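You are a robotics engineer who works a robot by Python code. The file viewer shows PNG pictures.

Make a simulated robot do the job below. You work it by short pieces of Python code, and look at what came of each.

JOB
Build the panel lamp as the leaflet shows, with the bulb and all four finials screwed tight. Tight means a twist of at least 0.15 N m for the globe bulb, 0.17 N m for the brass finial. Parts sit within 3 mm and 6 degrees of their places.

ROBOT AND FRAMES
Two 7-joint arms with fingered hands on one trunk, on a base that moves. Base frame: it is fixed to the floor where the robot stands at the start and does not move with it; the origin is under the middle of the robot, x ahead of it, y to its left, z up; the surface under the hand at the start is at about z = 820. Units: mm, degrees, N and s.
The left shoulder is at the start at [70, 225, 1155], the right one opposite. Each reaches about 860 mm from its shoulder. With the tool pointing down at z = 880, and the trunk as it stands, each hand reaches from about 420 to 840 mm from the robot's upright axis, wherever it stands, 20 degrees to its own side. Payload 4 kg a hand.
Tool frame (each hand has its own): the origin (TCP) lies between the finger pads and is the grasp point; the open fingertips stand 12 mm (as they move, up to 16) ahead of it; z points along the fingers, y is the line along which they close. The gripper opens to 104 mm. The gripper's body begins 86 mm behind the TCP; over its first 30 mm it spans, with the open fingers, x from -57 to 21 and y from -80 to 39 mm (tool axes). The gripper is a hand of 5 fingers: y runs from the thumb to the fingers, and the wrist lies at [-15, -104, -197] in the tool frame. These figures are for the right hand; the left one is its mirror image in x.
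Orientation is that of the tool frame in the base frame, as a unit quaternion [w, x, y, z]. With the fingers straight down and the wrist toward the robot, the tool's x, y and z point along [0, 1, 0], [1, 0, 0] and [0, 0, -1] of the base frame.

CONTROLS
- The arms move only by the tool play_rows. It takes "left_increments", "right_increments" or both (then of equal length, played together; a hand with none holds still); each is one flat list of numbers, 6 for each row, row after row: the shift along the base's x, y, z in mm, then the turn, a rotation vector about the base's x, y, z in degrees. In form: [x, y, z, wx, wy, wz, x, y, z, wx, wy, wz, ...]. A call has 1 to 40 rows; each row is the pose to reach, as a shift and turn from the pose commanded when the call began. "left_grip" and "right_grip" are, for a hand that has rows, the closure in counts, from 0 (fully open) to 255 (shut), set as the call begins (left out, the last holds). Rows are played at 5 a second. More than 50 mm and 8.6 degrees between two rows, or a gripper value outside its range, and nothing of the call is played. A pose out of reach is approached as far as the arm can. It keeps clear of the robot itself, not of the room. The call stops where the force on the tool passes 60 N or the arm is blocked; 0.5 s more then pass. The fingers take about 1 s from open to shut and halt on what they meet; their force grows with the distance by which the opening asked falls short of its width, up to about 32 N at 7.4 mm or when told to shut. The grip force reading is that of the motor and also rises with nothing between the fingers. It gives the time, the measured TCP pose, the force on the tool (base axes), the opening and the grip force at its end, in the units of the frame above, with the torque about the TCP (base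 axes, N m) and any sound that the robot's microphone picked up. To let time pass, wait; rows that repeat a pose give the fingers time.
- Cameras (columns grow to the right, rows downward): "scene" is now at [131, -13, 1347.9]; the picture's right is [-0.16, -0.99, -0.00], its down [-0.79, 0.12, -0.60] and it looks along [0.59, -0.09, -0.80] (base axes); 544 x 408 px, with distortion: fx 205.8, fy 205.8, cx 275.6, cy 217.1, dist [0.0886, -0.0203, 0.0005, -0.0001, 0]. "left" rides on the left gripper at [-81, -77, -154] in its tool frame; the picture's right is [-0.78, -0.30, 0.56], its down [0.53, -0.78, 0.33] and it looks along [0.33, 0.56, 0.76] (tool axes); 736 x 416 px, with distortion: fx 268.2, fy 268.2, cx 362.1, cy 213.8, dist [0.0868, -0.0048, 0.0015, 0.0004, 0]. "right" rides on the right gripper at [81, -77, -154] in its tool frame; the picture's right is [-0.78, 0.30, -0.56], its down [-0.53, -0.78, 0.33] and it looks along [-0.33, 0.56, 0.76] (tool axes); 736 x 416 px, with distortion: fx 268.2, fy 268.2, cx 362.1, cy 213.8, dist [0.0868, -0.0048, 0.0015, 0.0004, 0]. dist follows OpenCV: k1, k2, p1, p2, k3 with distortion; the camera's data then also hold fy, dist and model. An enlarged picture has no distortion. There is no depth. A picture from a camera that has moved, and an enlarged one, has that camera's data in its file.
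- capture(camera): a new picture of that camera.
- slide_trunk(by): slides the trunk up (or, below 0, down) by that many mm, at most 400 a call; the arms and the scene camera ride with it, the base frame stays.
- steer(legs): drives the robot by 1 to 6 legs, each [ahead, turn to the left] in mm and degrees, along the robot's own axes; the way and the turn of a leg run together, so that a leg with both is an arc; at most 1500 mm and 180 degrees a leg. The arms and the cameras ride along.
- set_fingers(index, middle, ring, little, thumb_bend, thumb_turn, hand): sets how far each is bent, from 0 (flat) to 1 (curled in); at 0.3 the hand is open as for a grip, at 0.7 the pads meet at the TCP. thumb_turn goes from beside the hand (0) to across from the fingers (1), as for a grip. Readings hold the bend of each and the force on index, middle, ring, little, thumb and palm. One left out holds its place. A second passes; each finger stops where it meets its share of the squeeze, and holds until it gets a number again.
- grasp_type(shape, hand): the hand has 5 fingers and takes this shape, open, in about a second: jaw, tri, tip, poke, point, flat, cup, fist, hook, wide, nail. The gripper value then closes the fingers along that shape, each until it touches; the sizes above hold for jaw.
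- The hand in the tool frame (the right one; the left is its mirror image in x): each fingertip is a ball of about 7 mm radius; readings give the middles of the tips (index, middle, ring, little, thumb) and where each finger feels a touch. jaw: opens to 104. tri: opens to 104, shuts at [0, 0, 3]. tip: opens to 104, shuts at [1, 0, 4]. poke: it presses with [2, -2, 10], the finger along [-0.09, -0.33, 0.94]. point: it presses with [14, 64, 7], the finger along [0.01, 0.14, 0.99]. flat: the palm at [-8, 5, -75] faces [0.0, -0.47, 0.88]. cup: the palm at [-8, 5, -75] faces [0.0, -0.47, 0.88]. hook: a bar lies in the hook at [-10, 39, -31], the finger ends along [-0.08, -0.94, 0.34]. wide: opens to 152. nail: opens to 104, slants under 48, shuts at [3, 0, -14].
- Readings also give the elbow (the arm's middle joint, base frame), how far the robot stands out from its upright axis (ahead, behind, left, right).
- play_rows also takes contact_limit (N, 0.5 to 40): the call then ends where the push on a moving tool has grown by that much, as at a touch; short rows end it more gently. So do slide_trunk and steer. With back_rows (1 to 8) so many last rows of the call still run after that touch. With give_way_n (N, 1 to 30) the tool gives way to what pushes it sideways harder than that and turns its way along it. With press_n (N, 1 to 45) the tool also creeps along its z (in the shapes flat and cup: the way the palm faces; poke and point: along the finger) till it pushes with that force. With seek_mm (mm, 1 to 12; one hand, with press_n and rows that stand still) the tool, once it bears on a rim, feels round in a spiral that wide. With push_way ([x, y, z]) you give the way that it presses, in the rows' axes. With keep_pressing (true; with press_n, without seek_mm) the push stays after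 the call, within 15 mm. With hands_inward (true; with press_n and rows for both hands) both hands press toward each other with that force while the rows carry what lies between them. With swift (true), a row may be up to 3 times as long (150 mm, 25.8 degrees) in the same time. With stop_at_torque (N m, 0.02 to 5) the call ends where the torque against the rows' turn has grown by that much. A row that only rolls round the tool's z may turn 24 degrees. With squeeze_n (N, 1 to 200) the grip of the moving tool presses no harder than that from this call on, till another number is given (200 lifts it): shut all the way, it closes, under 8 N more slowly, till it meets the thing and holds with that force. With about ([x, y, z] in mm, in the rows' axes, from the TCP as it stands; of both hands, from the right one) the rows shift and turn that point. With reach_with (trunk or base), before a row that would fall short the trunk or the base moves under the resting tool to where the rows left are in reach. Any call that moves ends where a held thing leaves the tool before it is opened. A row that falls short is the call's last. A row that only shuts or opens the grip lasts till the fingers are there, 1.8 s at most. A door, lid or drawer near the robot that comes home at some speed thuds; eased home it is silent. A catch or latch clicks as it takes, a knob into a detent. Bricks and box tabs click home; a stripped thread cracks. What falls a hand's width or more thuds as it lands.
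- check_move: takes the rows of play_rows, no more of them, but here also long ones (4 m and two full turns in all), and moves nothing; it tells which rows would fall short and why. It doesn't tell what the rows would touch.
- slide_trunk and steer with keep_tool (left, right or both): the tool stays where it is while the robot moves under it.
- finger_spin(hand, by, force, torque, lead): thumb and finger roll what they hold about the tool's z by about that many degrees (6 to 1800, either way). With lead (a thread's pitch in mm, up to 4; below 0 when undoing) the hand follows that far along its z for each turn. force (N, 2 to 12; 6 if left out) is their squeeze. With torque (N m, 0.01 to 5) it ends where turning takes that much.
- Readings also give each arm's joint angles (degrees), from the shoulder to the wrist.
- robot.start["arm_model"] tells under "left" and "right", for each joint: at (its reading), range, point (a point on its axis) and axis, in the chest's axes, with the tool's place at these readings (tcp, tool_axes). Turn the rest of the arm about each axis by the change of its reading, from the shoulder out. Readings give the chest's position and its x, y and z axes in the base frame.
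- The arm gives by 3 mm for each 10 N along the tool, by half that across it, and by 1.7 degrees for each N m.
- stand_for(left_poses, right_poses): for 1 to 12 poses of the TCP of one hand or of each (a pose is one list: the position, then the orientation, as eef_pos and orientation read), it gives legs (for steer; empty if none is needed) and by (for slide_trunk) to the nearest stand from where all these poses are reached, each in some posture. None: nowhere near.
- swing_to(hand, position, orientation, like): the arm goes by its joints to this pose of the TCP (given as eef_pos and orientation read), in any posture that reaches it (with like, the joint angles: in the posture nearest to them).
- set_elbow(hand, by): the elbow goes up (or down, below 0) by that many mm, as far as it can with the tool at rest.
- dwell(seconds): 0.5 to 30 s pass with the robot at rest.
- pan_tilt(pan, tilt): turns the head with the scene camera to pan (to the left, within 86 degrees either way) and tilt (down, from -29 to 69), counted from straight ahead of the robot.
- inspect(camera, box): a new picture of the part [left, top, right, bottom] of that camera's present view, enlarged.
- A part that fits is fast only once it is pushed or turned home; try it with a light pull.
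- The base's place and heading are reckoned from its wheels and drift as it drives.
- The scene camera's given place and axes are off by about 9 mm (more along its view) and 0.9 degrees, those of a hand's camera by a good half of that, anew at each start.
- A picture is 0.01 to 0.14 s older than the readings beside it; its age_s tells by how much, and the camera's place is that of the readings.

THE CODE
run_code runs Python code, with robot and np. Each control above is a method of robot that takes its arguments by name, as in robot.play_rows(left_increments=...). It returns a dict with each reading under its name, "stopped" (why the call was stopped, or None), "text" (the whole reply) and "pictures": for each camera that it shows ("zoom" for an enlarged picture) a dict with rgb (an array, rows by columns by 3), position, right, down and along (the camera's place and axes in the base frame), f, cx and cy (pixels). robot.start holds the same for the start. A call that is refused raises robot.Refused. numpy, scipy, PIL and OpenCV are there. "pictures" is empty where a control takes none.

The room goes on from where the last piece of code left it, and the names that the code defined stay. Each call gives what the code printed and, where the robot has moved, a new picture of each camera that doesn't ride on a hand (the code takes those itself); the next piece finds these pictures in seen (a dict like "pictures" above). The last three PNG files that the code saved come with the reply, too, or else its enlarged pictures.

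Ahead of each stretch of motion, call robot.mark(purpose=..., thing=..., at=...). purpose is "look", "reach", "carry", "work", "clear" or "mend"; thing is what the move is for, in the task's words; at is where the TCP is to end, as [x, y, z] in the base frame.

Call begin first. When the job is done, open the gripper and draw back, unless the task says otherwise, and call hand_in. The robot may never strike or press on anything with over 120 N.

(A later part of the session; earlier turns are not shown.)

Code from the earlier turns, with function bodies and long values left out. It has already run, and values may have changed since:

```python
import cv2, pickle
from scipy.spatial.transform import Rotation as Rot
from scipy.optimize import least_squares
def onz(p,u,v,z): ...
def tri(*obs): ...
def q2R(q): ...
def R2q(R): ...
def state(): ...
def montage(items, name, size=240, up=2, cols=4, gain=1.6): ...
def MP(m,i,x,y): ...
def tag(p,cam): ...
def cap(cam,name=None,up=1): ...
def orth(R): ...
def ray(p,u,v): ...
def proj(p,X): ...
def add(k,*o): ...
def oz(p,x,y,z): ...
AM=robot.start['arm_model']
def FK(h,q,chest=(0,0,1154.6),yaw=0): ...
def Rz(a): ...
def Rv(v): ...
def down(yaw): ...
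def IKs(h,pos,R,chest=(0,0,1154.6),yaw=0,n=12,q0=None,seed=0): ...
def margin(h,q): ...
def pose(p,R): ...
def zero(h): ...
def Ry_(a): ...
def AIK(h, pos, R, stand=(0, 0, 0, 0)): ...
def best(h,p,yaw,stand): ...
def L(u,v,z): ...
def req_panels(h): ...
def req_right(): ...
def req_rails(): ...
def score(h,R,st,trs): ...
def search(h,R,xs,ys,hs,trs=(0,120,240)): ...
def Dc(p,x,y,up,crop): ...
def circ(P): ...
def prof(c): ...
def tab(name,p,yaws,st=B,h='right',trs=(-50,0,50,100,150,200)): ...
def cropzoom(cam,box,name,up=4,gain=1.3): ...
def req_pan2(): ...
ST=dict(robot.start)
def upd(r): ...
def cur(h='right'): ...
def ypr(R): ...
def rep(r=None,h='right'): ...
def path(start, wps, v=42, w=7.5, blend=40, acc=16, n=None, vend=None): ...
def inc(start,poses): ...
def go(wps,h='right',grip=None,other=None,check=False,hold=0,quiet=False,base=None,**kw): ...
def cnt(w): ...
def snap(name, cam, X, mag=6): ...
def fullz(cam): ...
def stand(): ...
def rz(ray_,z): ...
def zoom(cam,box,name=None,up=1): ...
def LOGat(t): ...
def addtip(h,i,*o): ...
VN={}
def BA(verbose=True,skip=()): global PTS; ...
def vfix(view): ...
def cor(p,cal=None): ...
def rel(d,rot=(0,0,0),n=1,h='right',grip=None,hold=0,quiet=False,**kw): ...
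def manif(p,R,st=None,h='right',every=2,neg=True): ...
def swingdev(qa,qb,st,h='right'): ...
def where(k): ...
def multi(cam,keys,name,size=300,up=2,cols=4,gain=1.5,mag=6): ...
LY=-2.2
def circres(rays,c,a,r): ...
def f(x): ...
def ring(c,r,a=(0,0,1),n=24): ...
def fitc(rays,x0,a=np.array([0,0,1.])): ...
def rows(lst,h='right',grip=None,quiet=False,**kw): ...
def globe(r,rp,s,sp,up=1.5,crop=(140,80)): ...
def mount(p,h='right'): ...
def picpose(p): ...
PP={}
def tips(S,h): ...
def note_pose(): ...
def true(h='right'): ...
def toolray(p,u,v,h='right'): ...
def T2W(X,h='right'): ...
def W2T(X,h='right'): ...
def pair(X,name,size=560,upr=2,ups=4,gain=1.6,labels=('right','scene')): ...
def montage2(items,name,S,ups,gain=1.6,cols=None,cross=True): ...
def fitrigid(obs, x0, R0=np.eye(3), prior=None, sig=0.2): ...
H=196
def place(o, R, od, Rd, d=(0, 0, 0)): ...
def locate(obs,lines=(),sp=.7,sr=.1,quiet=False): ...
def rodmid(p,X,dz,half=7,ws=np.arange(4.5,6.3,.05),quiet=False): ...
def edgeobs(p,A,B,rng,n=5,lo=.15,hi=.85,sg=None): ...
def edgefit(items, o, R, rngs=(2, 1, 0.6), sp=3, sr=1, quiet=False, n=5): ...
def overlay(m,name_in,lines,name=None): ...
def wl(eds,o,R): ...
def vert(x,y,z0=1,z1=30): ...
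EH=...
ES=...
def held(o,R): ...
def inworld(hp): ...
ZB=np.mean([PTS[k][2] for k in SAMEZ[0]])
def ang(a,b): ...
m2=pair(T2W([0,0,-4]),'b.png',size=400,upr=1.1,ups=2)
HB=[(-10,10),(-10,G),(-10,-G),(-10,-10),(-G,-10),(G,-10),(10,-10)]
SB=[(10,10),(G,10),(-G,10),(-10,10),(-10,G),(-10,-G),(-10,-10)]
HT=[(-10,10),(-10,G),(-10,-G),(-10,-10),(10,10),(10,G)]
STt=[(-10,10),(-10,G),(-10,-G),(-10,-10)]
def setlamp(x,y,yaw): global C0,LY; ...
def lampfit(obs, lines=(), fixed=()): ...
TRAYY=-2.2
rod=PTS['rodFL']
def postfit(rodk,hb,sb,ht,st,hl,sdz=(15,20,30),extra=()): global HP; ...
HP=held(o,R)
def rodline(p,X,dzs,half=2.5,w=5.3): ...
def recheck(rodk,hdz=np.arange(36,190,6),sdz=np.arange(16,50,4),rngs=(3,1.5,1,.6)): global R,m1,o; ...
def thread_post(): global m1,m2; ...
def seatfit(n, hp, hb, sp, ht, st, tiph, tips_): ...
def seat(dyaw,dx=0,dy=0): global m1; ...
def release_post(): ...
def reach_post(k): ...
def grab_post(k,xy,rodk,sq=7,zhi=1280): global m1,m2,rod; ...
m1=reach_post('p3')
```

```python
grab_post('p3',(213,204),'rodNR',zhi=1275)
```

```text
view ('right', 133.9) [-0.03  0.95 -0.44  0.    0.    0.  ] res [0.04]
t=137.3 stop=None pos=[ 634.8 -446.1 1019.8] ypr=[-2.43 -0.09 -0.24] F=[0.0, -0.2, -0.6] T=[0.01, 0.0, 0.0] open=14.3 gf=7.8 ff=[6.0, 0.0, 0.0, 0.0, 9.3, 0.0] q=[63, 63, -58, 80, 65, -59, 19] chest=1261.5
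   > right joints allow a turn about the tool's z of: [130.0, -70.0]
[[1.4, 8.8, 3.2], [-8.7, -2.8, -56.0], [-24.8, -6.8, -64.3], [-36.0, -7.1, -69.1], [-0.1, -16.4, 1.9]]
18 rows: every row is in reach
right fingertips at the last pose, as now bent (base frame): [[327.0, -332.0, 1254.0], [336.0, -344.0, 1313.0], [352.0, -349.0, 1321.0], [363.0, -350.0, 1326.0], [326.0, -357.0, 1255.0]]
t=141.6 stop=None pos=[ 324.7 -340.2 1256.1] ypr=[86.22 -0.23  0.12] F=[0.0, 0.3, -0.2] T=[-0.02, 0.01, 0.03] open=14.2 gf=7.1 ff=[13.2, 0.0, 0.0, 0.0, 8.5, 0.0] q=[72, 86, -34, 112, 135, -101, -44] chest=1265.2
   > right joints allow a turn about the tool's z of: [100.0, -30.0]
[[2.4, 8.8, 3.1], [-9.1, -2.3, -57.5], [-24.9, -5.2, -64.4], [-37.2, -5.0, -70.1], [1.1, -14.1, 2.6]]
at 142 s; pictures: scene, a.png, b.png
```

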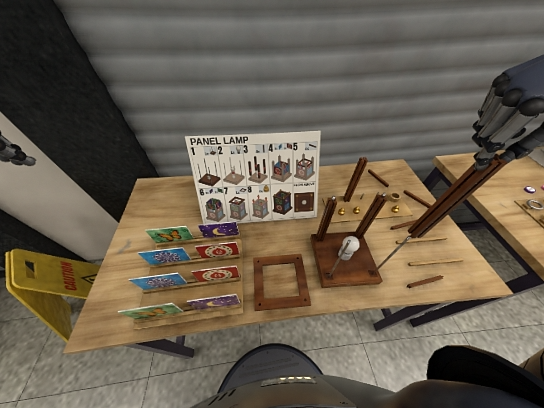

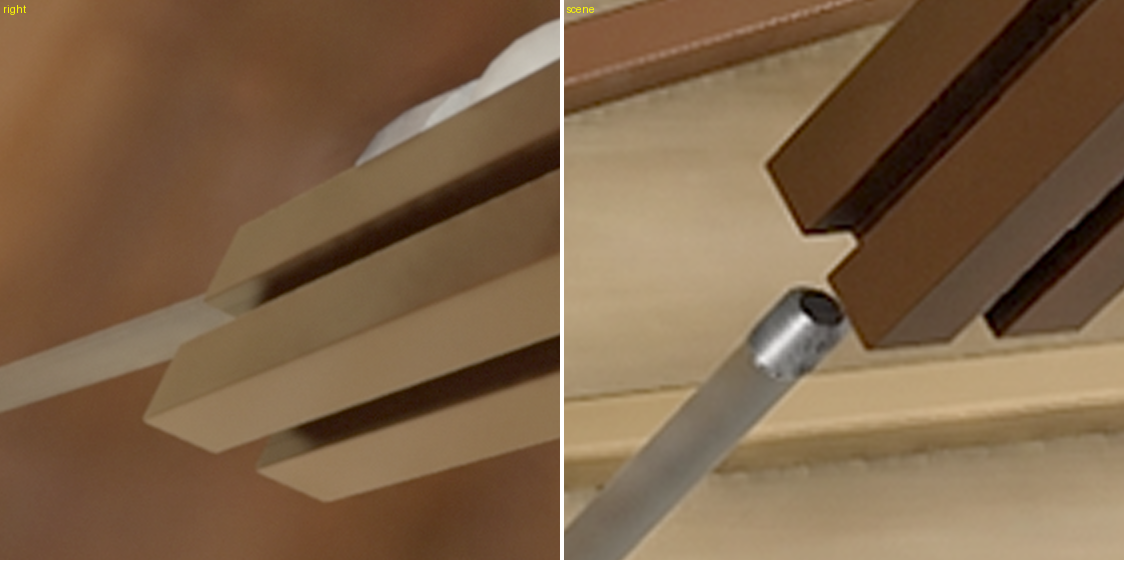

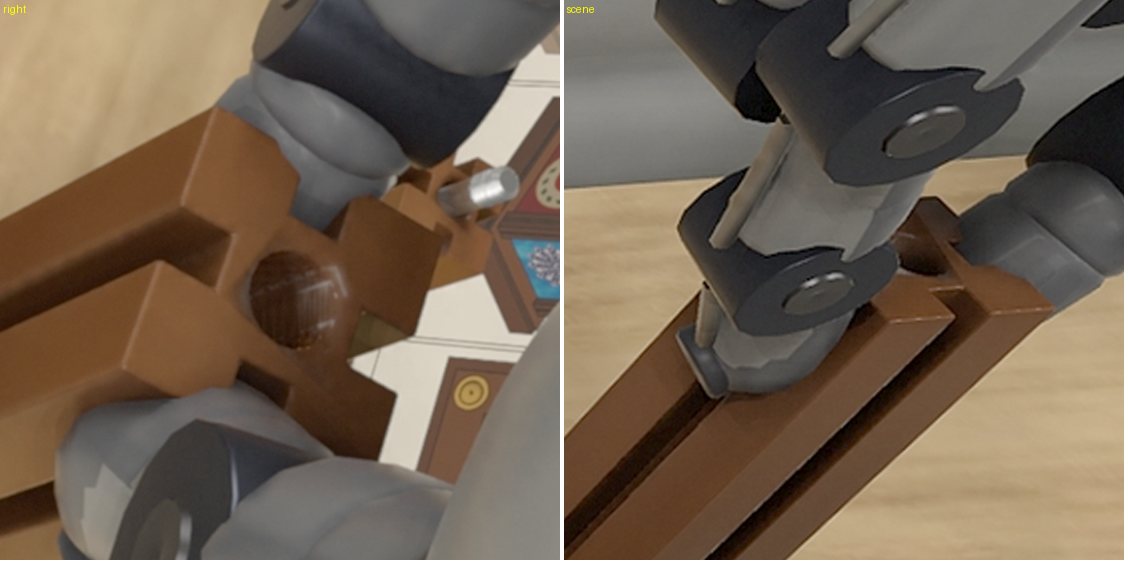

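```python
def postfit(rodk,hb,sb,ht,st,hdz=np.arange(36,190,6),sdz=np.arange(16,50,4)):
    global HP
    ph,psn=m1[0][0],m1[1][0]
    for p in(ph,psn): VN.pop(p['view'],None)
    lh=[(rodk,q) for q in rodline(ph,rod,hdz,half=3.5)]; ls=[(rodk,q) for q in rodline(psn,rod,sdz)]
    locate([],lh,sp=1); locate([],ls)
    ob=[((*m,0),MP(m1,0,*q)) for m,q in zip(HB,hb) if q]+[((*m,0),MP(m1,1,*q)) for m,q in zip(SB,sb) if q]
    ot=[((*m,H),MP(m2,0,*q)) for m,q in zip(HT,ht) if q]+[((*m,H),MP(m2,1,*q)) for m,q in zip(STt,st) if q]
    o,R=fitrigid(ob+ot,rod+[0,0,8],Rz(LY)); o2,_=fitrigid(ob,o,R,prior=lambda x:x[3:]/0.1)
    print('foot-rod',o-rod,o2-rod,'top in tool',W2T(o+R@[0,0,H]),'foot in tool',W2T(o)); HP=held(o2,R); return o2,R
o,R=postfit('rodNR',[(239,228),(204,299),(181,345),(143,419),(215,453),(256,469),(327,502)],[(765,165),(803,234),(828,280),(867,349),(948,342),(998,337),(1079,328)],
 [(219,106),(181,207),(161,261),(124,369),(444,236),(416,334)],[(888,323),(954,317),(991,314),(1052,308)])
if np.linalg.norm(o-rod)<20 and o[2]-rod[2]>3:
    go([place(o,R,rod+[0,0,3.5],Rz(LY))],base=true(),v=10,w=3,hold=1); recheck('rodNR')
```

```text
rodline off -1.62 slope -0.0015 score 20.5 n 26
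  rodline off -0.26 slope 0.0000 score 19.9 n 9
view ('right', 141.6) [-0.82  1.03  0.    0.06  0.05  0.  ] res [0.   0.03]
view ('scene', 141.6) [ 0.2   0.12  0.    0.   -0.    0.  ] res [0.01 0.  ]
fit [ 328.06 -346.89 1068.81   -1.39   -1.2     1.71] res [0.62 0.66 0.5  0.55 0.26 0.28 0.03 0.7  0.32 0.61 0.18 0.14 0.22 0.19 0.53 0.3  0.27 0.42 0.33 0.32 0.1  0.13 0.19 0.25]
fit [ 328.01 -346.84 1069.01    0.     -0.      0.01] res [0.65 0.64 0.51 0.5  0.23 0.21 0.08 0.68 0.27 0.61 0.09 0.23 0.22 0.27]
foot-rod [ 1.67 -6.38  8.55] [ 1.61 -6.33  8.75] top in tool [ 1.96 -3.19 -9.21] foot in tool [ -3.08  -6.86 186.69]
t=142.2 stop=None pos=[ 329.6 -339.7 1251.5] ypr=[84.5   1.31  1.08] F=[0.4, -0.6, -0.9] T=[0.0, 0.0, 0.0] open=14.2 gf=6.9 ff=[13.2, 0.1, 0.0, 0.0, 8.5, 0.0] q=[71, 87, -35, 112, 136, -99, -43] chest=1265.2
   > right joints allow a turn about the tool's z of: [100.0, -30.0]
  rodline off -0.18 slope -0.0005 score 17.9 n 26
  rodline off -0.26 slope 0.0000 score 20.0 n 9
view ('right', 142.2) [-0.07  0.08 -0.    0.01  0.01 -0.  ] res [0.01 0.02]
view ('scene', 142.2) [ 0.2   0.12 -0.    0.   -0.    0.  ] res [0.01 0.  ]
edgefit shift [ 2.32 -0.39 -2.2  -1.76  0.95 -0.82] n 107 median 0.1 out 14
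foot-rod [ 3.14 -2.05  1.87] [-1.66  0.75 -0.97]
at 142 s; pictures: scene, a.png
```

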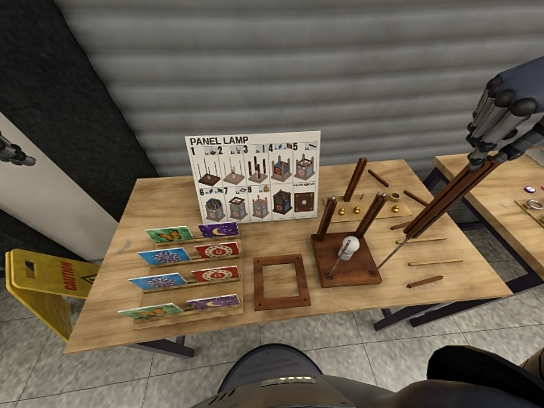

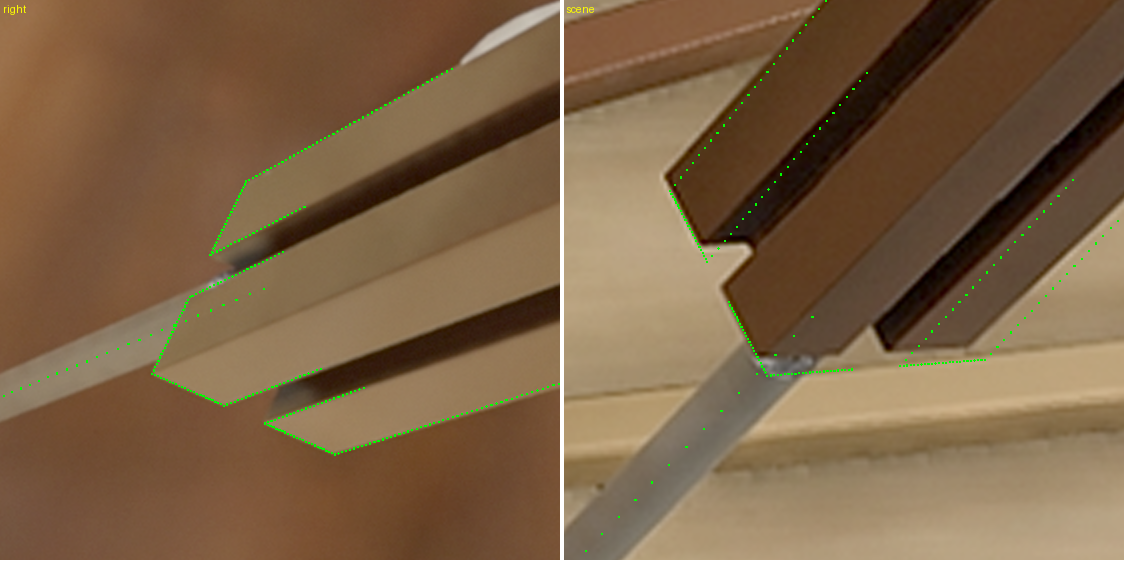

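```python
def footfit(hb,sb):
    global o,R,HP
    ob=[((*m,0),MP(m1,0,*q)) for m,q in zip(HB,hb) if q]+[((*m,0),MP(m1,1,*q)) for m,q in zip(SB,sb) if q]
    o,R=fitrigid(ob,*inworld(HP),prior=lambda x:x[3:]/0.3); print('foot-rod',o-rod,np.degrees(Rot.from_matrix(R@Rz(-LY)).as_rotvec()),'in tool',W2T(o),'was',HP[0]); HP=held(o,R)
footfit([(246,181),(211,254),(190,297),(152,373),(223,406),(265,423),(334,455)],[(664,177),(700,244),(722,288),(759,355),(838,354),(889,352),(968,348)])
print(true()[0],ypr(true()[1]),PP[('right',ST['t'])][0])
```

```text
fit [ 330.55 -342.47 1062.15    0.18    0.04   -1.57] res [1.25 1.   0.92 0.82 0.9  0.77 0.89 0.23 0.49 0.18 0.78 0.67 0.55 0.74]
foot-rod [ 4.15 -1.96  1.89] [ 0.28 -0.15 -1.72] in tool [ -6.42  -6.84 188.59] was [ -3.03  -6.82 186.49]
[ 328.69 -339.36 1250.95] [84.35  1.32  1.17] [ 328.76 -339.45 1250.94]
at 142 s; pictures: none, as the robot has not moved
```

```python
def rawray(p,u,v):
    q=dict(p); q['view']=None; return ray(q,u,v)
def joint(o0,R0,ppts=(),pedges=(),wpts=(),wlines=(),sp=5,sr=3,quiet=False,shand=1.0,srh=.1):
    # ppts: (model pt, obs); pedges: (A,e,obs,w) ; wpts: (world pt, obs); wlines: (world pt, dir, obs, w)
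    obs=[a[1] for a in ppts]+[a[2] for a in pedges]+[a[1] for a in wpts]+[a[2] for a in wlines]
    views=sorted({ob[0]['view'] for ob in obs}); V=np.array([views.index(ob[0]['view']) for ob in obs])
    rr=[rawray(*ob) for ob in obs]; O=np.array([a for a,b in rr]); Dd=np.array([b for a,b in rr])
    piv=np.array([LOGat(t)[c+'_eef_pos'] if c!='scene' else [131,-13,1350.] for c,t in views],float)
    sv=np.array([[.5,.5,.5,.03,.03,.03] if c=='scene' else [shand]*3+[srh]*3 for c,t in views])
    n1,n2,n3=len(ppts),len(pedges),len(wpts)
    A1=np.array([a[0] for a in ppts],float).reshape(-1,3);A2=np.array([a[0] for a in pedges],float).reshape(-1,3);E2=np.array([a[1] for a in pedges],float).reshape(-1,3);W2=np.array([a[3] for a in pedges])
    A3=np.array([a[0] for a in wpts],float).reshape(-1,3);A4=np.array([a[0] for a in wlines],float).reshape(-1,3);E4=np.array([a[1] for a in wlines],float).reshape(-1,3);W4=np.array([a[3] for a in wlines])
    def ld(A,E,o,d):
        n=np.cross(d,E); return ((A-o)*n).sum(1)/np.linalg.norm(n,axis=1)
    def f(x,parts=False):
        vn=x[6:].reshape(-1,6); vR=Rot.from_rotvec(np.radians(vn[:,3:])).as_matrix()
        o=np.einsum('nij,nj->ni',vR[V],O-piv[V])+piv[V]+vn[V,:3]; d=np.einsum('nij,nj->ni',vR[V],Dd)
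        R=Rv(x[3:6])@R0; P=o0+x[:3]; i=np.cumsum([0,n1,n2,n3])
        r1=np.cross(P+A1@R.T-o[:n1],d[:n1]); r2=ld(P+A2@R.T,E2@R.T,o[i[1]:i[2]],d[i[1]:i[2]]); r3=np.cross(A3-o[i[2]:i[3]],d[i[2]:i[3]]); r4=ld(A4,E4,o[i[3]:],d[i[3]:])
        if parts: return np.linalg.norm(r1,axis=1),r2,np.linalg.norm(r3,axis=1),r4
        return np.r_[r1.ravel()/.2,r2*W2/.15,r3.ravel()/.2,r4*W4/.15,x[:3]/sp,x[3:6]/sr,(vn/sv).ravel()]
    x0=np.r_[np.zeros(6),np.concatenate([VN.get(v,np.zeros(6)) for v in views])]
    s=least_squares(f,x0,loss='soft_l1')
    for i,v in enumerate(views): VN[v]=s.x[6+6*i:12+6*i]
    if not quiet:
        a,b,c,d=f(s.x,True); cov=np.sqrt(np.diag(np.linalg.inv(s.jac.T@s.jac)))[:6]
        print('joint shift',s.x[:6],'sd',cov,'\n  views',[(v[0],VN[v]) for v in views],'\n  res',a,c,('edges med %.2f out %d/%d'%(np.median(np.abs(np.r_[b,d])),(np.abs(np.r_[b,d])>.5).sum(),len(b)+len(d))) if len(b)+len(d) else '')
    return o0+s.x[:3],Rv(s.x[3:6])@R0
def rodlines(hdz=np.arange(36,190,6),sdz=np.arange(16,50,4)):
    ph,psn=m1[0][0],m1[1][0]
    for p in(ph,psn): VN.pop(p['view'],None)
    return [(rod,(0,0,1),q,3) for q in rodline(ph,rod,hdz,half=3.5)+rodline(psn,rod,sdz)]
def footfit(hb,sb,ht=(),st=()):
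    global o,R,HP
    ob=[((*m,0),MP(m1,0,*q)) for m,q in zip(HB,hb) if q]+[((*m,0),MP(m1,1,*q)) for m,q in zip(SB,sb) if q]
    ob+=[((*m,H),MP(m2,0,*q)) for m,q in zip(HT,ht) if q]+[((*m,H),MP(m2,1,*q)) for m,q in zip(STt,st) if q]
    o,R=joint(*(inworld(HP) if not ht else (rod+[0,0,8],Rz(LY))),ppts=ob,wlines=rodlines(),sp=20,sr=10 if ht else .5)
    print('foot-rod',o-rod,np.degrees(Rot.from_matrix(R@Rz(-LY)).as_rotvec()),'in tool',W2T(o),'was',HP[0]); HP=held(o,R)
footfit([(246,181),(211,254),(190,297),(152,373),(223,406),(265,423),(334,455)],[(664,177),(700,244),(722,288),(759,355),(838,354),(889,352),(968,348)])
```

```text
rodline off -0.18 slope -0.0005 score 17.9 n 26
  rodline off -0.26 slope 0.0000 score 20.0 n 9
joint shift [0.09 0.82 0.47 0.08 0.14 0.47] sd [0.1  0.13 0.87 0.48 0.46 0.37] 
  views [('right', array([ 0.94,  0.89,  0.38,  0.04, -0.01, -0.01])), ('scene', array([ 0.03,  0.36, -0.09,  0.01, -0.  ,  0.  ]))] 
  res [0.22 0.04 0.04 0.09 0.05 0.12 0.03 0.35 0.1  0.28 0.39 0.24 0.08 0.27] [] edges med 0.00 out 0/4
foot-rod [ 4.24 -1.14  2.37] [ 0.36 -0.   -1.25] in tool [ -5.45  -7.02 188.52] was [ -6.42  -6.84 188.59]
at 142 s; pictures: none, as the robot has not moved
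```

```python
def gradimg(p,sg=1.0):
    k='_g%.1f'%sg
    if k not in p:
        a=cv2.GaussianBlur(np.sqrt(np.asarray(p['rgb']).astype('float32'))*16,(0,0),sg)
        p[k]=(cv2.Sobel(a,cv2.CV_32F,1,0,ksize=3)/8,cv2.Sobel(a,cv2.CV_32F,0,1,ksize=3)/8)
    return p[k]
def sample_edges(p,lines,step=4):
    Pt=[];Nn=[];Id=[]
    for i,(A,B) in enumerate(lines):
        q=proj(p,np.array([A,B])); Lp=np.linalg.norm(q[1]-q[0]); n=int(np.clip(Lp/step,3,14))
        X=A+np.linspace(.12,.88,n)[:,None]*(B-A); c=proj(p,X); t=proj(p,X+(B-A)*.01)-c; t/=np.linalg.norm(t,axis=1)[:,None]
        Hh,W=p['rgb'].shape[:2]; ok=(c[:,0]>8)&(c[:,0]<W-8)&(c[:,1]>8)&(c[:,1]<Hh-8)
        Pt+=list(c[ok]);Nn+=list(np.c_[-t[:,1],t[:,0]][ok]);Id+=[i]*ok.sum()
    return np.array(Pt),np.array(Nn),np.array(Id)
def resp(p,Pm,Nn,sg=1.0):
    gx,gy=gradimg(p,sg); Pm=Pm.astype('float32'); sh=Pm.shape[:-1]; Q=Pm.reshape(sh[0],-1,2)
    a=cv2.remap(gx,Q[...,0],Q[...,1],cv2.INTER_LINEAR); b=cv2.remap(gy,Q[...,0],Q[...,1],cv2.INTER_LINEAR)
    return np.linalg.norm(a*Nn[:,0,None,None]+b*Nn[:,1,None,None],axis=2).reshape(sh)
def findedges(p,lines,coarse=4,fine=.6):
    # slides the whole outline over the picture (coarse, mm), then snaps each sample (fine, mm). returns [(line index,(p,u,v),weight)]
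    Pt,Nn,Id=sample_edges(p,lines)
    if not len(Pt): return []
    X=np.mean([a for l in lines for a in l],0); k=p['f']/((X-cor(p)['position'])@cor(p)['along']); sh=np.zeros(2)
    if coarse:
        g=np.arange(-coarse*k,coarse*k+.1,1.); S=np.stack(np.meshgrid(g,g),-1).reshape(-1,2)
        sc=np.minimum(resp(p,Pt[:,None]+S[None],Nn,1.3),10).mean(0)*np.exp(-.5*(np.linalg.norm(S,axis=1)/(3*coarse*k))**2); sh=S[np.argmax(sc)]
    S=np.arange(-max(fine*k,2),max(fine*k,2)+.01,.1); T=np.c_[Nn[:,1],-Nn[:,0]]
    g=sum(resp(p,(Pt+sh+j*T)[:,None]+S[None,:,None]*Nn[:,None],Nn,0.8) for j in(-1.5,0,1.5))/3; i=np.argmax(g,1); out=[]
    for j in range(len(Pt)):
        if 0<i[j]<len(S)-1 and g[j,i[j]]>2: out.append((Id[j],(p,*(Pt[j]+sh+S[i[j]]*Nn[j])),min(g[j,i[j]]/12,1)*.6))
    return out
def pedge(p,eds,o,R,**k):
    out=[]
    for i,ob,w in findedges(p,wl(eds,o,R),**k):
        A,B=np.array(eds[i],float); out.append((A,(B-A)/np.linalg.norm(B-A),ob,w))
    return out
def recheck():
    global m1,o,R,HP
    note_pose(); m1=pair(rod+[0,0,6],'a.png'); ph,psn=m1[0][0],m1[1][0]; wl_=rodlines(); o,R=inworld(HP)
    for co in(5,0):
        o,R=joint(o,R,pedges=pedge(ph,EH,o,R,coarse=co)+pedge(psn,ES,o,R,coarse=co),wlines=wl_,sr=.4,quiet=co>0)
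    print('foot-rod',o-rod,np.degrees(Rot.from_matrix(R@Rz(-LY)).as_rotvec()),'in tool',W2T(o),'was',HP[0]); HP=held(o,R)
    overlay(m1,'a.png',[wl(EH,o,R)+[(rod,rod-[0,0,120])],wl(ES,o,R)+[(rod,rod-[0,0,80])]])
d=rod-o; rel([d[0],d[1],0.3],n=2,hold=1); recheck()
```

```text
t=143.3 stop=None pos=[ 325.1 -336.3 1252.1] ypr=[84.38  1.45  1.53] F=[-0.1, 0.8, -0.7] T=[-0.01, 0.02, 0.02] open=14.2 gf=6.6 ff=[13.2, 0.0, 0.0, 0.0, 8.4, 0.0] q=[71, 87, -35, 112, 136, -99, -43] chest=1265.2
   > right joints allow a turn about the tool's z of: [100.0, -30.0]
  rodline off -1.06 slope -0.0010 score 19.2 n 26
  rodline off -0.26 slope 0.0000 score 19.4 n 9
joint shift [ 0.01 -0.01  0.06 -0.07 -0.02  0.05] sd [0.07 0.09 0.86 0.11 0.1  0.21] 
  views [('right', array([-1.41, -0.09,  0.08,  0.03,  0.06,  0.02])), ('scene', array([-1.23,  2.71, -0.02,  0.01,  0.01, -0.01]))] 
  res [] [] edges med 0.04 out 1/239
foot-rod [-1.06  0.76  0.09] [-0.24 -0.41 -0.86] in tool [ -6.35  -6.92 191.06] was [ -5.45  -7.02 188.52]
at 143 s; pictures: scene, a.png
```

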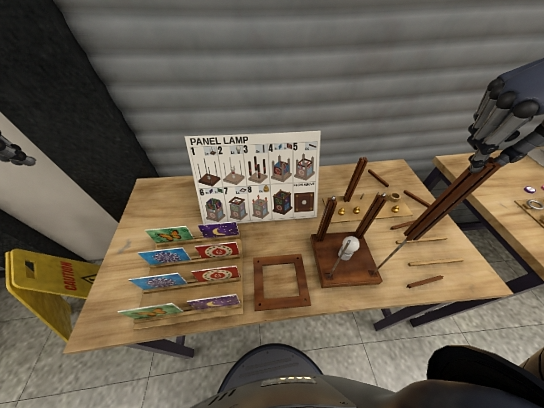

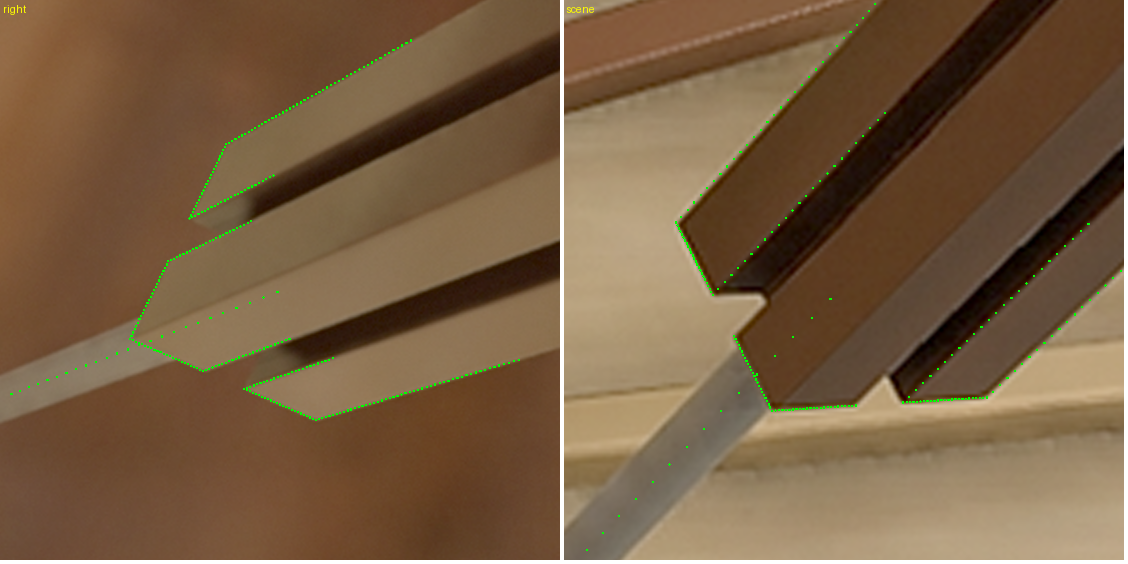

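```python
import inspect as _insp
_ls=least_squares
def rob(r,c=1.5): return np.sign(r)*c*np.sqrt(np.log1p((r/c)**2))
def joint(o0,R0,ppts=(),pedges=(),wpts=(),wlines=(),sp=5,sr=3,quiet=False,shand=1.0,srh=.1,sscene=.25):
    obs=[a[1] for a in ppts]+[a[2] for a in pedges]+[a[1] for a in wpts]+[a[2] for a in wlines]
    views=sorted({ob[0]['view'] for ob in obs}); V=np.array([views.index(ob[0]['view']) for ob in obs])
    rr=[rawray(*ob) for ob in obs]; O=np.array([a for a,b in rr]); Dd=np.array([b for a,b in rr])
    piv=np.array([LOGat(t)[c+'_eef_pos'] if c!='scene' else [131,-13,1350.] for c,t in views],float)
    sv=np.array([[sscene]*3+[.02,.02,.02] if c=='scene' else [shand]*3+[srh]*3 for c,t in views])
    n1,n2,n3=len(ppts),len(pedges),len(wpts)
    A1=np.array([a[0] for a in ppts],float).reshape(-1,3);A2=np.array([a[0] for a in pedges],float).reshape(-1,3);E2=np.array([a[1] for a in pedges],float).reshape(-1,3);W2=np.array([a[3] for a in pedges])
    A3=np.array([a[0] for a in wpts],float).reshape(-1,3);A4=np.array([a[0] for a in wlines],float).reshape(-1,3);E4=np.array([a[1] for a in wlines],float).reshape(-1,3);W4=np.array([a[3] for a in wlines])
    def ld(A,E,o,d):
        n=np.cross(d,E); return ((A-o)*n).sum(1)/np.linalg.norm(n,axis=1)
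    def f(x,parts=False,c=1.5):
        vn=x[6:].reshape(-1,6); vR=Rot.from_rotvec(np.radians(vn[:,3:])).as_matrix()
        o=np.einsum('nij,nj->ni',vR[V],O-piv[V])+piv[V]+vn[V,:3]; d=np.einsum('nij,nj->ni',vR[V],Dd)
        R=Rv(x[3:6])@R0; P=o0+x[:3]; i=np.cumsum([0,n1,n2,n3])
        r1=np.cross(P+A1@R.T-o[:n1],d[:n1]); r2=ld(P+A2@R.T,E2@R.T,o[i[1]:i[2]],d[i[1]:i[2]]); r3=np.cross(A3-o[i[2]:i[3]],d[i[2]:i[3]]); r4=ld(A4,E4,o[i[3]:],d[i[3]:])
        if parts: return np.linalg.norm(r1,axis=1),r2,np.linalg.norm(r3,axis=1),r4
        return np.r_[rob(r1.ravel()/.2,c*1.5),rob(r2/.15,c)*W2*.6,rob(r3.ravel()/.2,c*1.5),rob(r4/.15,c*2)*np.where(W4>1,W4,W4*.6),x[:3]/sp,x[3:6]/sr,(vn/sv).ravel()]
    x=np.r_[np.zeros(6),np.concatenate([VN.get(v,np.zeros(6)) for v in views])]
    for c in(30,1.5): s=least_squares(f,x,kwargs=dict(c=c)); x=s.x
    for i,v in enumerate(views): VN[v]=s.x[6+6*i:12+6*i]
    if not quiet:
        a,b,c,d=f(s.x,True); cov=np.sqrt(np.diag(np.linalg.inv(s.jac.T@s.jac)))[:6]
        print('joint shift',s.x[:6],'sd',cov,'\n  views',[(v[0],VN[v]) for v in views],'\n  res',a,c,('edges med %.2f out %d/%d'%(np.median(np.abs(np.r_[b,d])),(np.abs(np.r_[b,d])>.5).sum(),len(b)+len(d))) if len(b)+len(d) else '')
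    return o0+s.x[:3],Rv(s.x[3:6])@R0
recheck()
if np.linalg.norm((o-rod)[:2])<2: thread_post()
```

```text
rodline off -1.06 slope -0.0010 score 20.1 n 26
  rodline off -0.26 slope 0.0000 score 19.4 n 9
joint shift [-0.01  0.    0.05 -0.01  0.02  0.05] sd [0.09 0.11 0.46 0.18 0.17 0.28] 
  views [('right', array([-1.02,  0.23,  0.65,  0.04,  0.04,  0.01])), ('scene', array([ 0.09,  0.21, -0.04,  0.01, -0.  ,  0.01]))] 
  res [] [] edges med 0.08 out 0/241
foot-rod [-1.08  0.74  3.14] [-0.29 -0.34 -0.78] in tool [ -5.86  -7.27 188.59] was [ -6.35  -6.92 191.06]
t=145.2 stop=None pos=[ 325.3 -338.2 1228.1] ypr=[84.38  1.45  1.53] F=[-0.2, 0.0, -0.3] T=[0.04, -0.01, 0.03] open=14.2 gf=7.3 ff=[13.2, 0.1, 0.0, 0.0, 8.4, 0.0] q=[68, 91, -38, 114, 136, -94, -48] chest=1265.2
   > right joints allow a turn about the tool's z of: [110.0, -40.0]
top shift [ 1.15 -1.01] down 180.3348493352819
t=147.5 stop=None pos=[ 327.9 -339.2 1047.1] ypr=[84.38  1.45  1.42] F=[-0.4, 0.5, -0.5] T=[-0.02, 0.06, -0.02] open=14.2 gf=6.3 ff=[13.9, 0.0, 0.0, 0.1, 8.6, 0.1] q=[52, 99, -60, 121, 128, -66, -71] chest=1259.7
   > right joints allow a turn about the tool's z of: [60.0, -150.0]
[[2.4, 8.8, 3.1], [-9.1, -2.3, -57.5], [-24.9, -5.2, -64.4], [-37.2, -5.0, -70.1], [1.1, -14.1, 2.6]]
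at 147 s; pictures: scene, a.png, b.png
```

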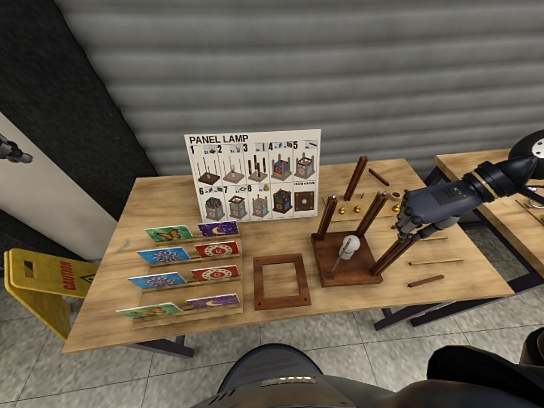

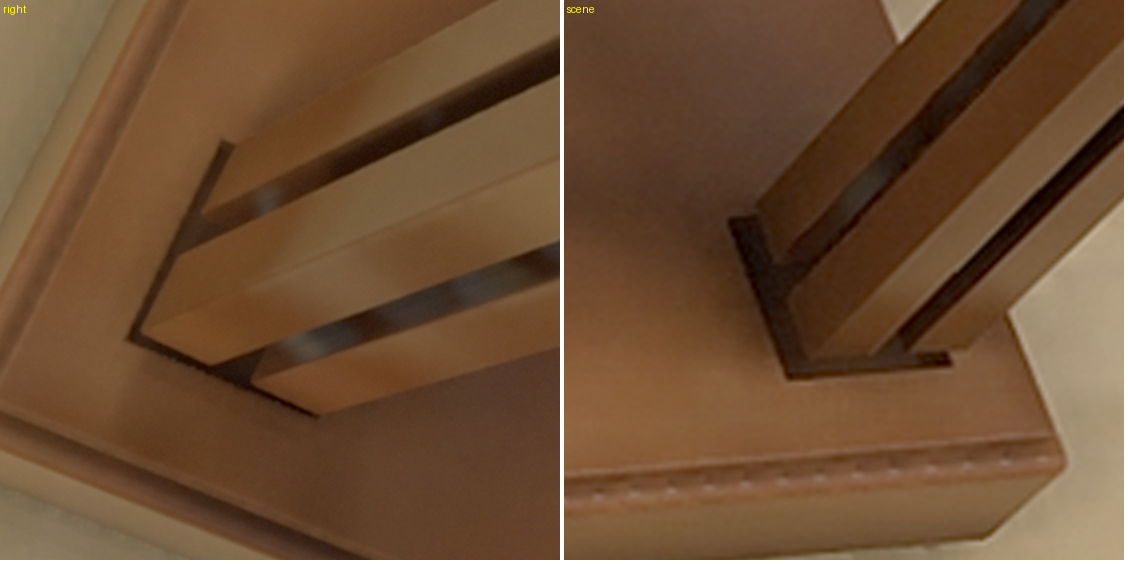

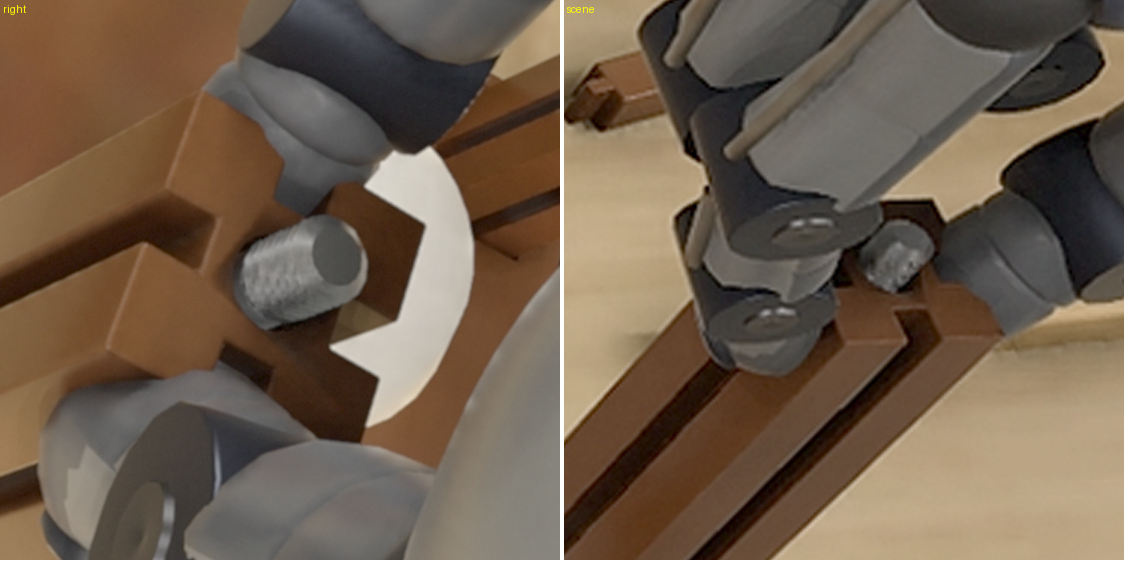

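```python
o,R=seatfit('NR',[(222,140),(126,339),(316,418)],[(236,148),(201,215),(179,257),(141,331),(211,366),(251,383),(320,414)],[(728,218),(786,379),(954,365)],
 [(204,91),(166,188),(146,243),(107,346),(426,225),(399,320)],[(843,345),(906,342),(942,340),(1002,336)],(337,252),(907,240))
dy=np.degrees(Rot.from_matrix(R@Rz(-LY)).as_rotvec())[2]; print(dy)
if abs(dy)<4: seat(-dy)
```

```text
view ('right', 147.5) [ 0.52 -0.85 -0.12  0.09  0.07  0.02] res [0.03 0.02 0.03 0.04]
view ('scene', 147.5) [-0.09  0.58 -0.08  0.02 -0.01  0.  ] res [0.08 0.15 0.34 0.21]
pocket yaw -4.061411680551927 -4.0441644328722495 lamp -4.033959569171919
fit [ 326.26 -341.13  857.44    0.05   -0.02   -1.71] res [0.7  0.11 0.08 0.23 0.05 0.14 0.34 0.2  0.12 0.09 0.32 0.42 0.32 0.09 0.09 0.15 0.31]
foot [-0.14 -0.62  5.37] top [-0.23 -0.78 -6.82]
-1.7093803613348086
t=149.4 stop=stopped in row 7 (right hand): the force on the tool changed by as much as was asked; the commanded pose now lies on the row's line, as far along as the tool got pos=[ 327.3 -338.8 1038.4] ypr=[85.76  1.32  1.56] F=[-0.2, -0.1, 0.4] T=[-0.02, 0.01, -0.01] open=12.8 gf=7.1 ff=[14.4, 0.0, 0.0, 0.0, 8.9, 0.0] q=[51, 98, -60, 121, 128, -66, -73] chest=1259.7
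   > right joints allow a turn about the tool's z of: [50.0, -150.0]
   > stopped in row 7 (right hand): the force on the tool changed by as much as was asked; the commanded pose now lies on the row's line, as far along as the tool got
down by 8.03625654767393
at 149 s; pictures: scene, a.png
```

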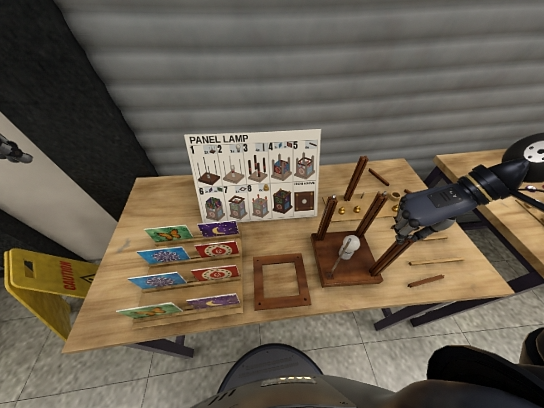

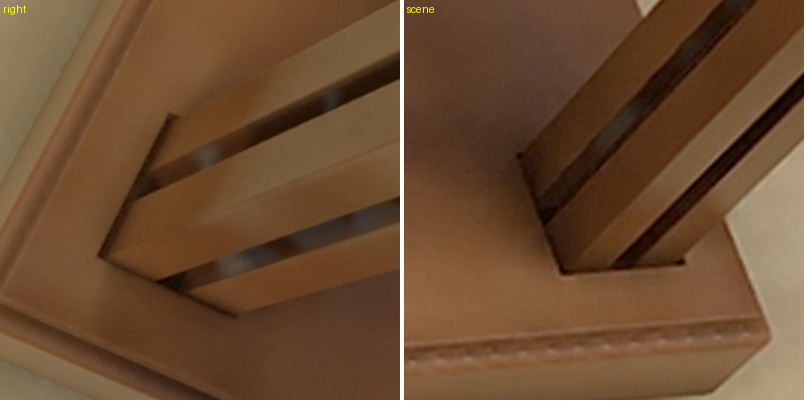

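```python
def simq(wps,h='right',q=None,st=None,start=None,**pk):
    st=st or stand(); q=np.array(q if q is not None else ST[h+'_joint angles'],float); ch=(st[0],st[1],1154.6+st[3]); lo,hi=np.array(AM[h]['range']).T; out=[]
    m=AM[h]
    def fk(q): p,R,_=FK(h,q,ch,st[2]); return p,R
    for P,R in path(start or cur(h),wps,**pk):
        for it in range(4):
            p,Q=fk(q); e=np.r_[(P-p)/1000,Rot.from_matrix(R@Q.T).as_rotvec()*.3]; J=np.zeros((6,7))
            for j in range(7):
                q2=q.copy();q2[j]+=.1;p2,Q2=fk(q2); J[:,j]=np.r_[(p2-p)/1000,Rot.from_matrix(Q2@Q.T).as_rotvec()*.3]/np.radians(.1)
            q=np.clip(q+np.degrees(J.T@np.linalg.solve(J@J.T+1e-5*np.eye(6),e)),lo,hi)
        out.append(q.copy())
    return np.array(out)
release_post()
pt=PTS['p2'];P,Q=true()
wp=[([P[0],P[1],1110],down(LY+88)),([pt[0]-20,pt[1],1115],down(TRAYY+8)),([pt[0],pt[1],1085],down(TRAYY)),([pt[0],pt[1],1045],down(TRAYY))]
print(np.round(simq(wp)[::2]))
go(wp,check=True)
```

```text
open 41.8
[[ 52.  99. -59. 121. 128. -68. -72.]
 [ 57.  99. -52. 120. 129. -73. -63.]
 [ 56.  94. -49. 115. 122. -70. -48.]
 [ 57.  87. -47. 110. 110. -68. -31.]
 [ 60.  79. -47. 105.  97. -69. -15.]
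 [ 64.  71. -49.  99.  84. -71.   1.]
 [ 69.  62. -51.  90.  71. -74.  14.]
 [ 67.  58. -54.  86.  61. -71.  26.]
 [ 64.  58. -55.  86.  60. -68.  26.]]
17 rows: every row is in reach
right fingertips at the last pose, as now bent (base frame): [[665.0, -384.0, 1042.0], [634.0, -392.0, 1094.0], [631.0, -408.0, 1104.0], [629.0, -420.0, 1109.0], [610.0, -382.0, 1043.0]]
at 151 s; pictures: scene
```

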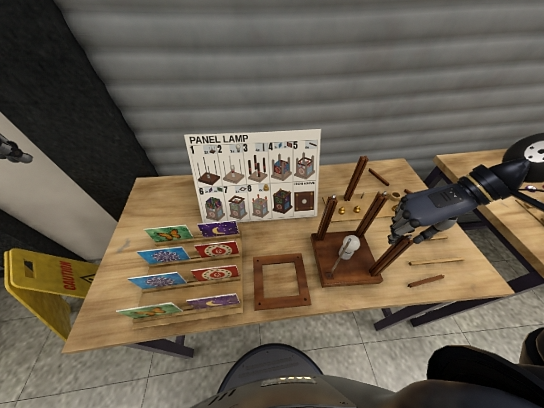

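```python
m1=reach_post('p2')
m3=multi('scene',['rodNL','rodNR','rodFL','rodFR'],'b.png',size=280,up=4)
```

```text
t=154.8 stop=None pos=[ 637.8 -382.7 1045.8] ypr=[-1.94 -0.08  0.24] F=[-0.1, 0.4, -0.1] T=[-0.02, 0.0, -0.02] open=36.9 gf=0.0 ff=[0.0, 0.0, 0.0, 0.0, 0.1, 0.0] q=[64, 58, -55, 86, 60, -68, 26] chest=1258.4
   > right joints allow a turn about the tool's z of: [130.0, -90.0]
at 155 s; pictures: scene, a.png, b.png
```

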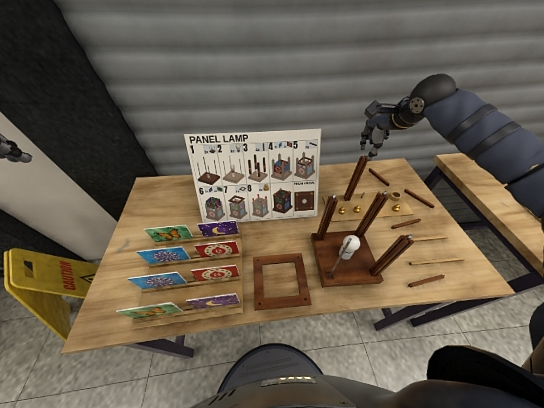

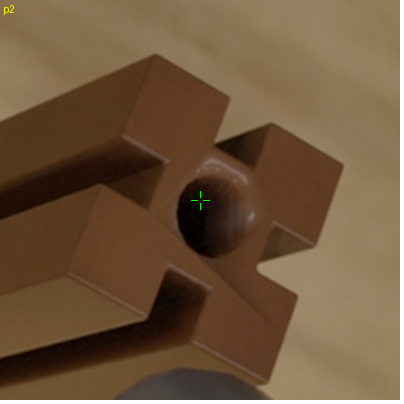

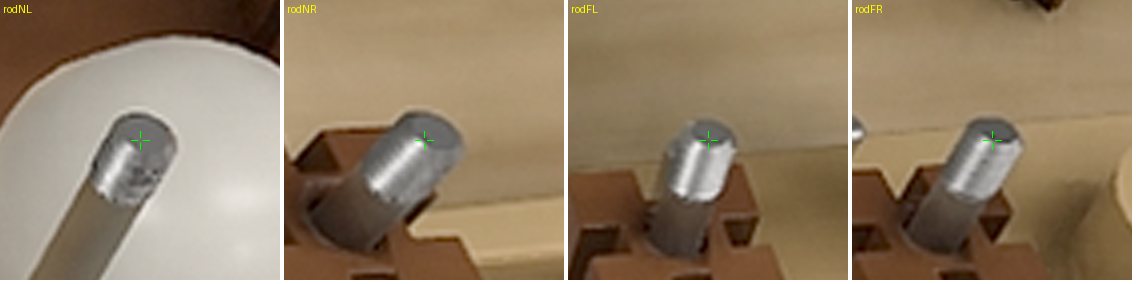

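```python
grab_post('p2',(212,215),'rodNL',sq=6.5,zhi=1277)
```

```text
view ('right', 154.8) [ 0.74  1.25 -0.29  0.   -0.    0.  ] res [0.06]
t=158.1 stop=None pos=[ 636.2 -385.6 1019.7] ypr=[-2.27 -0.09 -0.24] F=[0.3, -0.2, -0.2] T=[0.04, -0.01, -0.03] open=7.7 gf=6.3 ff=[15.2, 0.1, 0.1, 0.0, 7.7, 0.0] q=[61, 58, -55, 87, 58, -65, 28] chest=1258.4
   > right joints allow a turn about the tool's z of: [130.0, -90.0]
[[0.9, 9.1, 4.0], [-8.5, -2.0, -57.5], [-25.2, -6.0, -65.0], [-35.7, -6.7, -69.6], [-0.1, -13.3, 3.6]]
18 rows: every row is in reach
right fingertips at the last pose, as now bent (base frame): [[335.0, -202.0, 1253.0], [344.0, -214.0, 1315.0], [360.0, -219.0, 1322.0], [371.0, -220.0, 1326.0], [335.0, -224.0, 1254.0]]
t=162.1 stop=None pos=[ 337.2 -211.7 1256.4] ypr=[85.99 -0.35 -0.1 ] F=[1.3, -0.4, -1.1] T=[-0.01, 0.03, 0.0] open=9.2 gf=6.4 ff=[18.8, 0.1, 0.0, 0.0, 10.2, 0.0] q=[77, 63, -33, 122, 125, -96, -16] chest=1262.4
   > right joints allow a turn about the tool's z of: [210.0, -150.0]
[[0.9, 9.1, 4.0], [-8.5, -2.0, -57.5], [-24.8, -3.7, -65.3], [-36.7, -5.4, -69.9], [-0.5, -12.3, 1.9]]
at 162 s; pictures: scene, a.png, b.png
```

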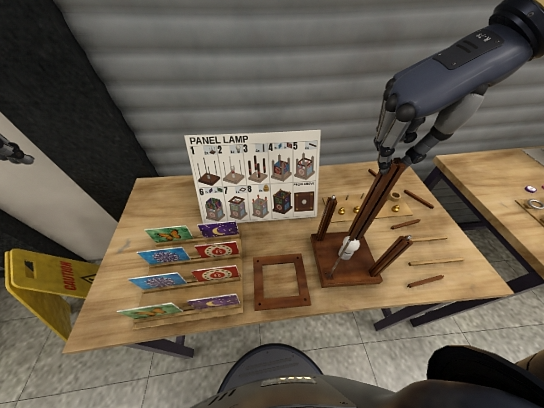

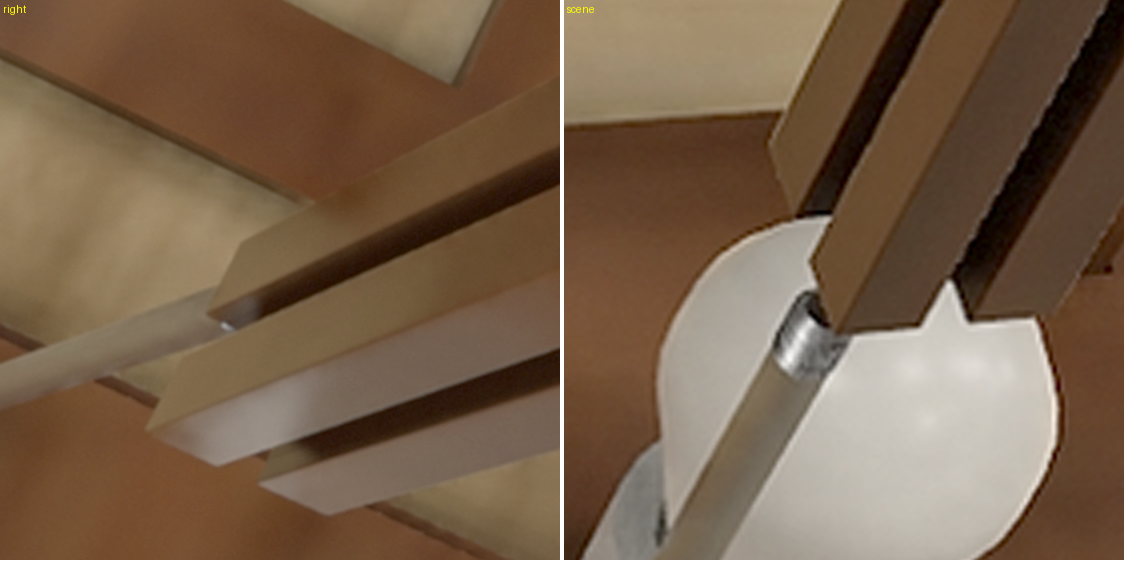

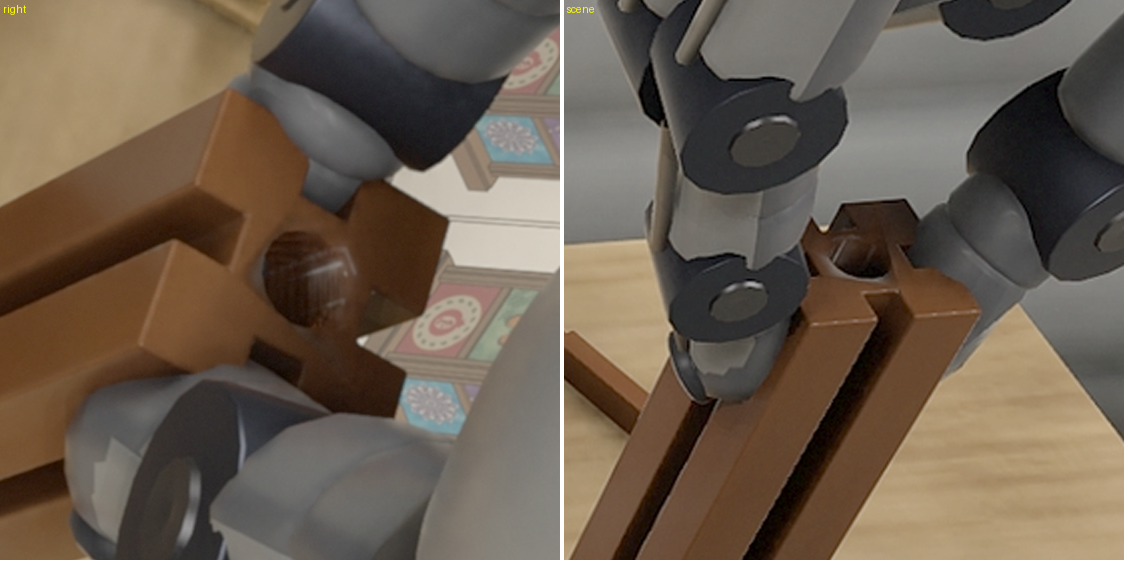

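```python
footfit([(242,243),(206,314),(184,356),(146,429),(218,466),(258,484),(330,516)],[(768,144),(795,217),(809,261),(838,334),(920,326),(969,322),(1050,317)],
 [(229,88),(196,185),(176,239),(141,346),(449,217),(424,315)],[(809,325),(875,319),(914,316),(980,311)])
if np.linalg.norm(o-rod)<20 and o[2]-rod[2]>3:
    go([place(o,R,rod+[0,0,3.5],Rz(LY))],base=true(),v=10,w=3,hold=1); recheck()
```

```text
rodline off -1.06 slope -0.0005 score 13.1 n 26
  rodline off -0.06 slope 0.0000 score 34.6 n 9
joint shift [ 3.75 -7.34 -0.29 -1.88 -0.72  0.62] sd [0.1  0.1  0.36 0.05 0.05 0.26] 
  views [('right', array([-0.39,  0.68,  0.39,  0.11, -0.03, -0.  ])), ('scene', array([ 0.23, -0.14, -0.02, -0.01, -0.01,  0.  ]))] 
  res [0.44 0.16 0.07 0.35 0.07 0.11 0.11 0.1  0.09 0.19 0.19 0.21 0.2  0.73 0.11 0.09 0.16 0.16 0.29 0.15 0.23 0.13 0.14 0.05] [] edges med 0.01 out 0/4
foot-rod [ 3.75 -7.34  7.71] [-1.88 -0.72  0.62] in tool [ -2.7   -5.83 189.2 ] was [ -5.86  -7.27 188.59]
t=162.9 stop=None pos=[ 335.3 -211.8 1252. ] ypr=[85.3   1.86  0.61] F=[-0.5, -0.8, -0.5] T=[0.0, -0.03, 0.0] open=6.1 gf=6.7 ff=[18.0, 0.0, 0.0, 0.0, 9.5, 0.0] q=[75, 65, -32, 122, 126, -94, -17] chest=1262.4
   > right joints allow a turn about the tool's z of: [210.0, -150.0]
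  rodline off -0.10 slope -0.0005 score 12.2 n 26
  rodline off -0.22 slope 0.0000 score 35.2 n 9
joint shift [ 0.1  -0.04 -0.08 -0.22 -0.34 -0.1 ] sd [0.12 0.11 0.57 0.23 0.23 0.34] 
  views [('right', array([0.32, 0.23, 0.39, 0.03, 0.01, 0.  ])), ('scene', array([ 0.04,  0.19, -0.02,  0.01, -0.  ,  0.01]))] 
  res [] [] edges med 0.09 out 2/201
foot-rod [ 3.88 -1.89  2.88] [-0.17 -0.95 -0.27] in tool [ -6.49  -8.08 189.62] was [ -2.7   -5.83 189.2 ]
at 163 s; pictures: scene, a.png
```

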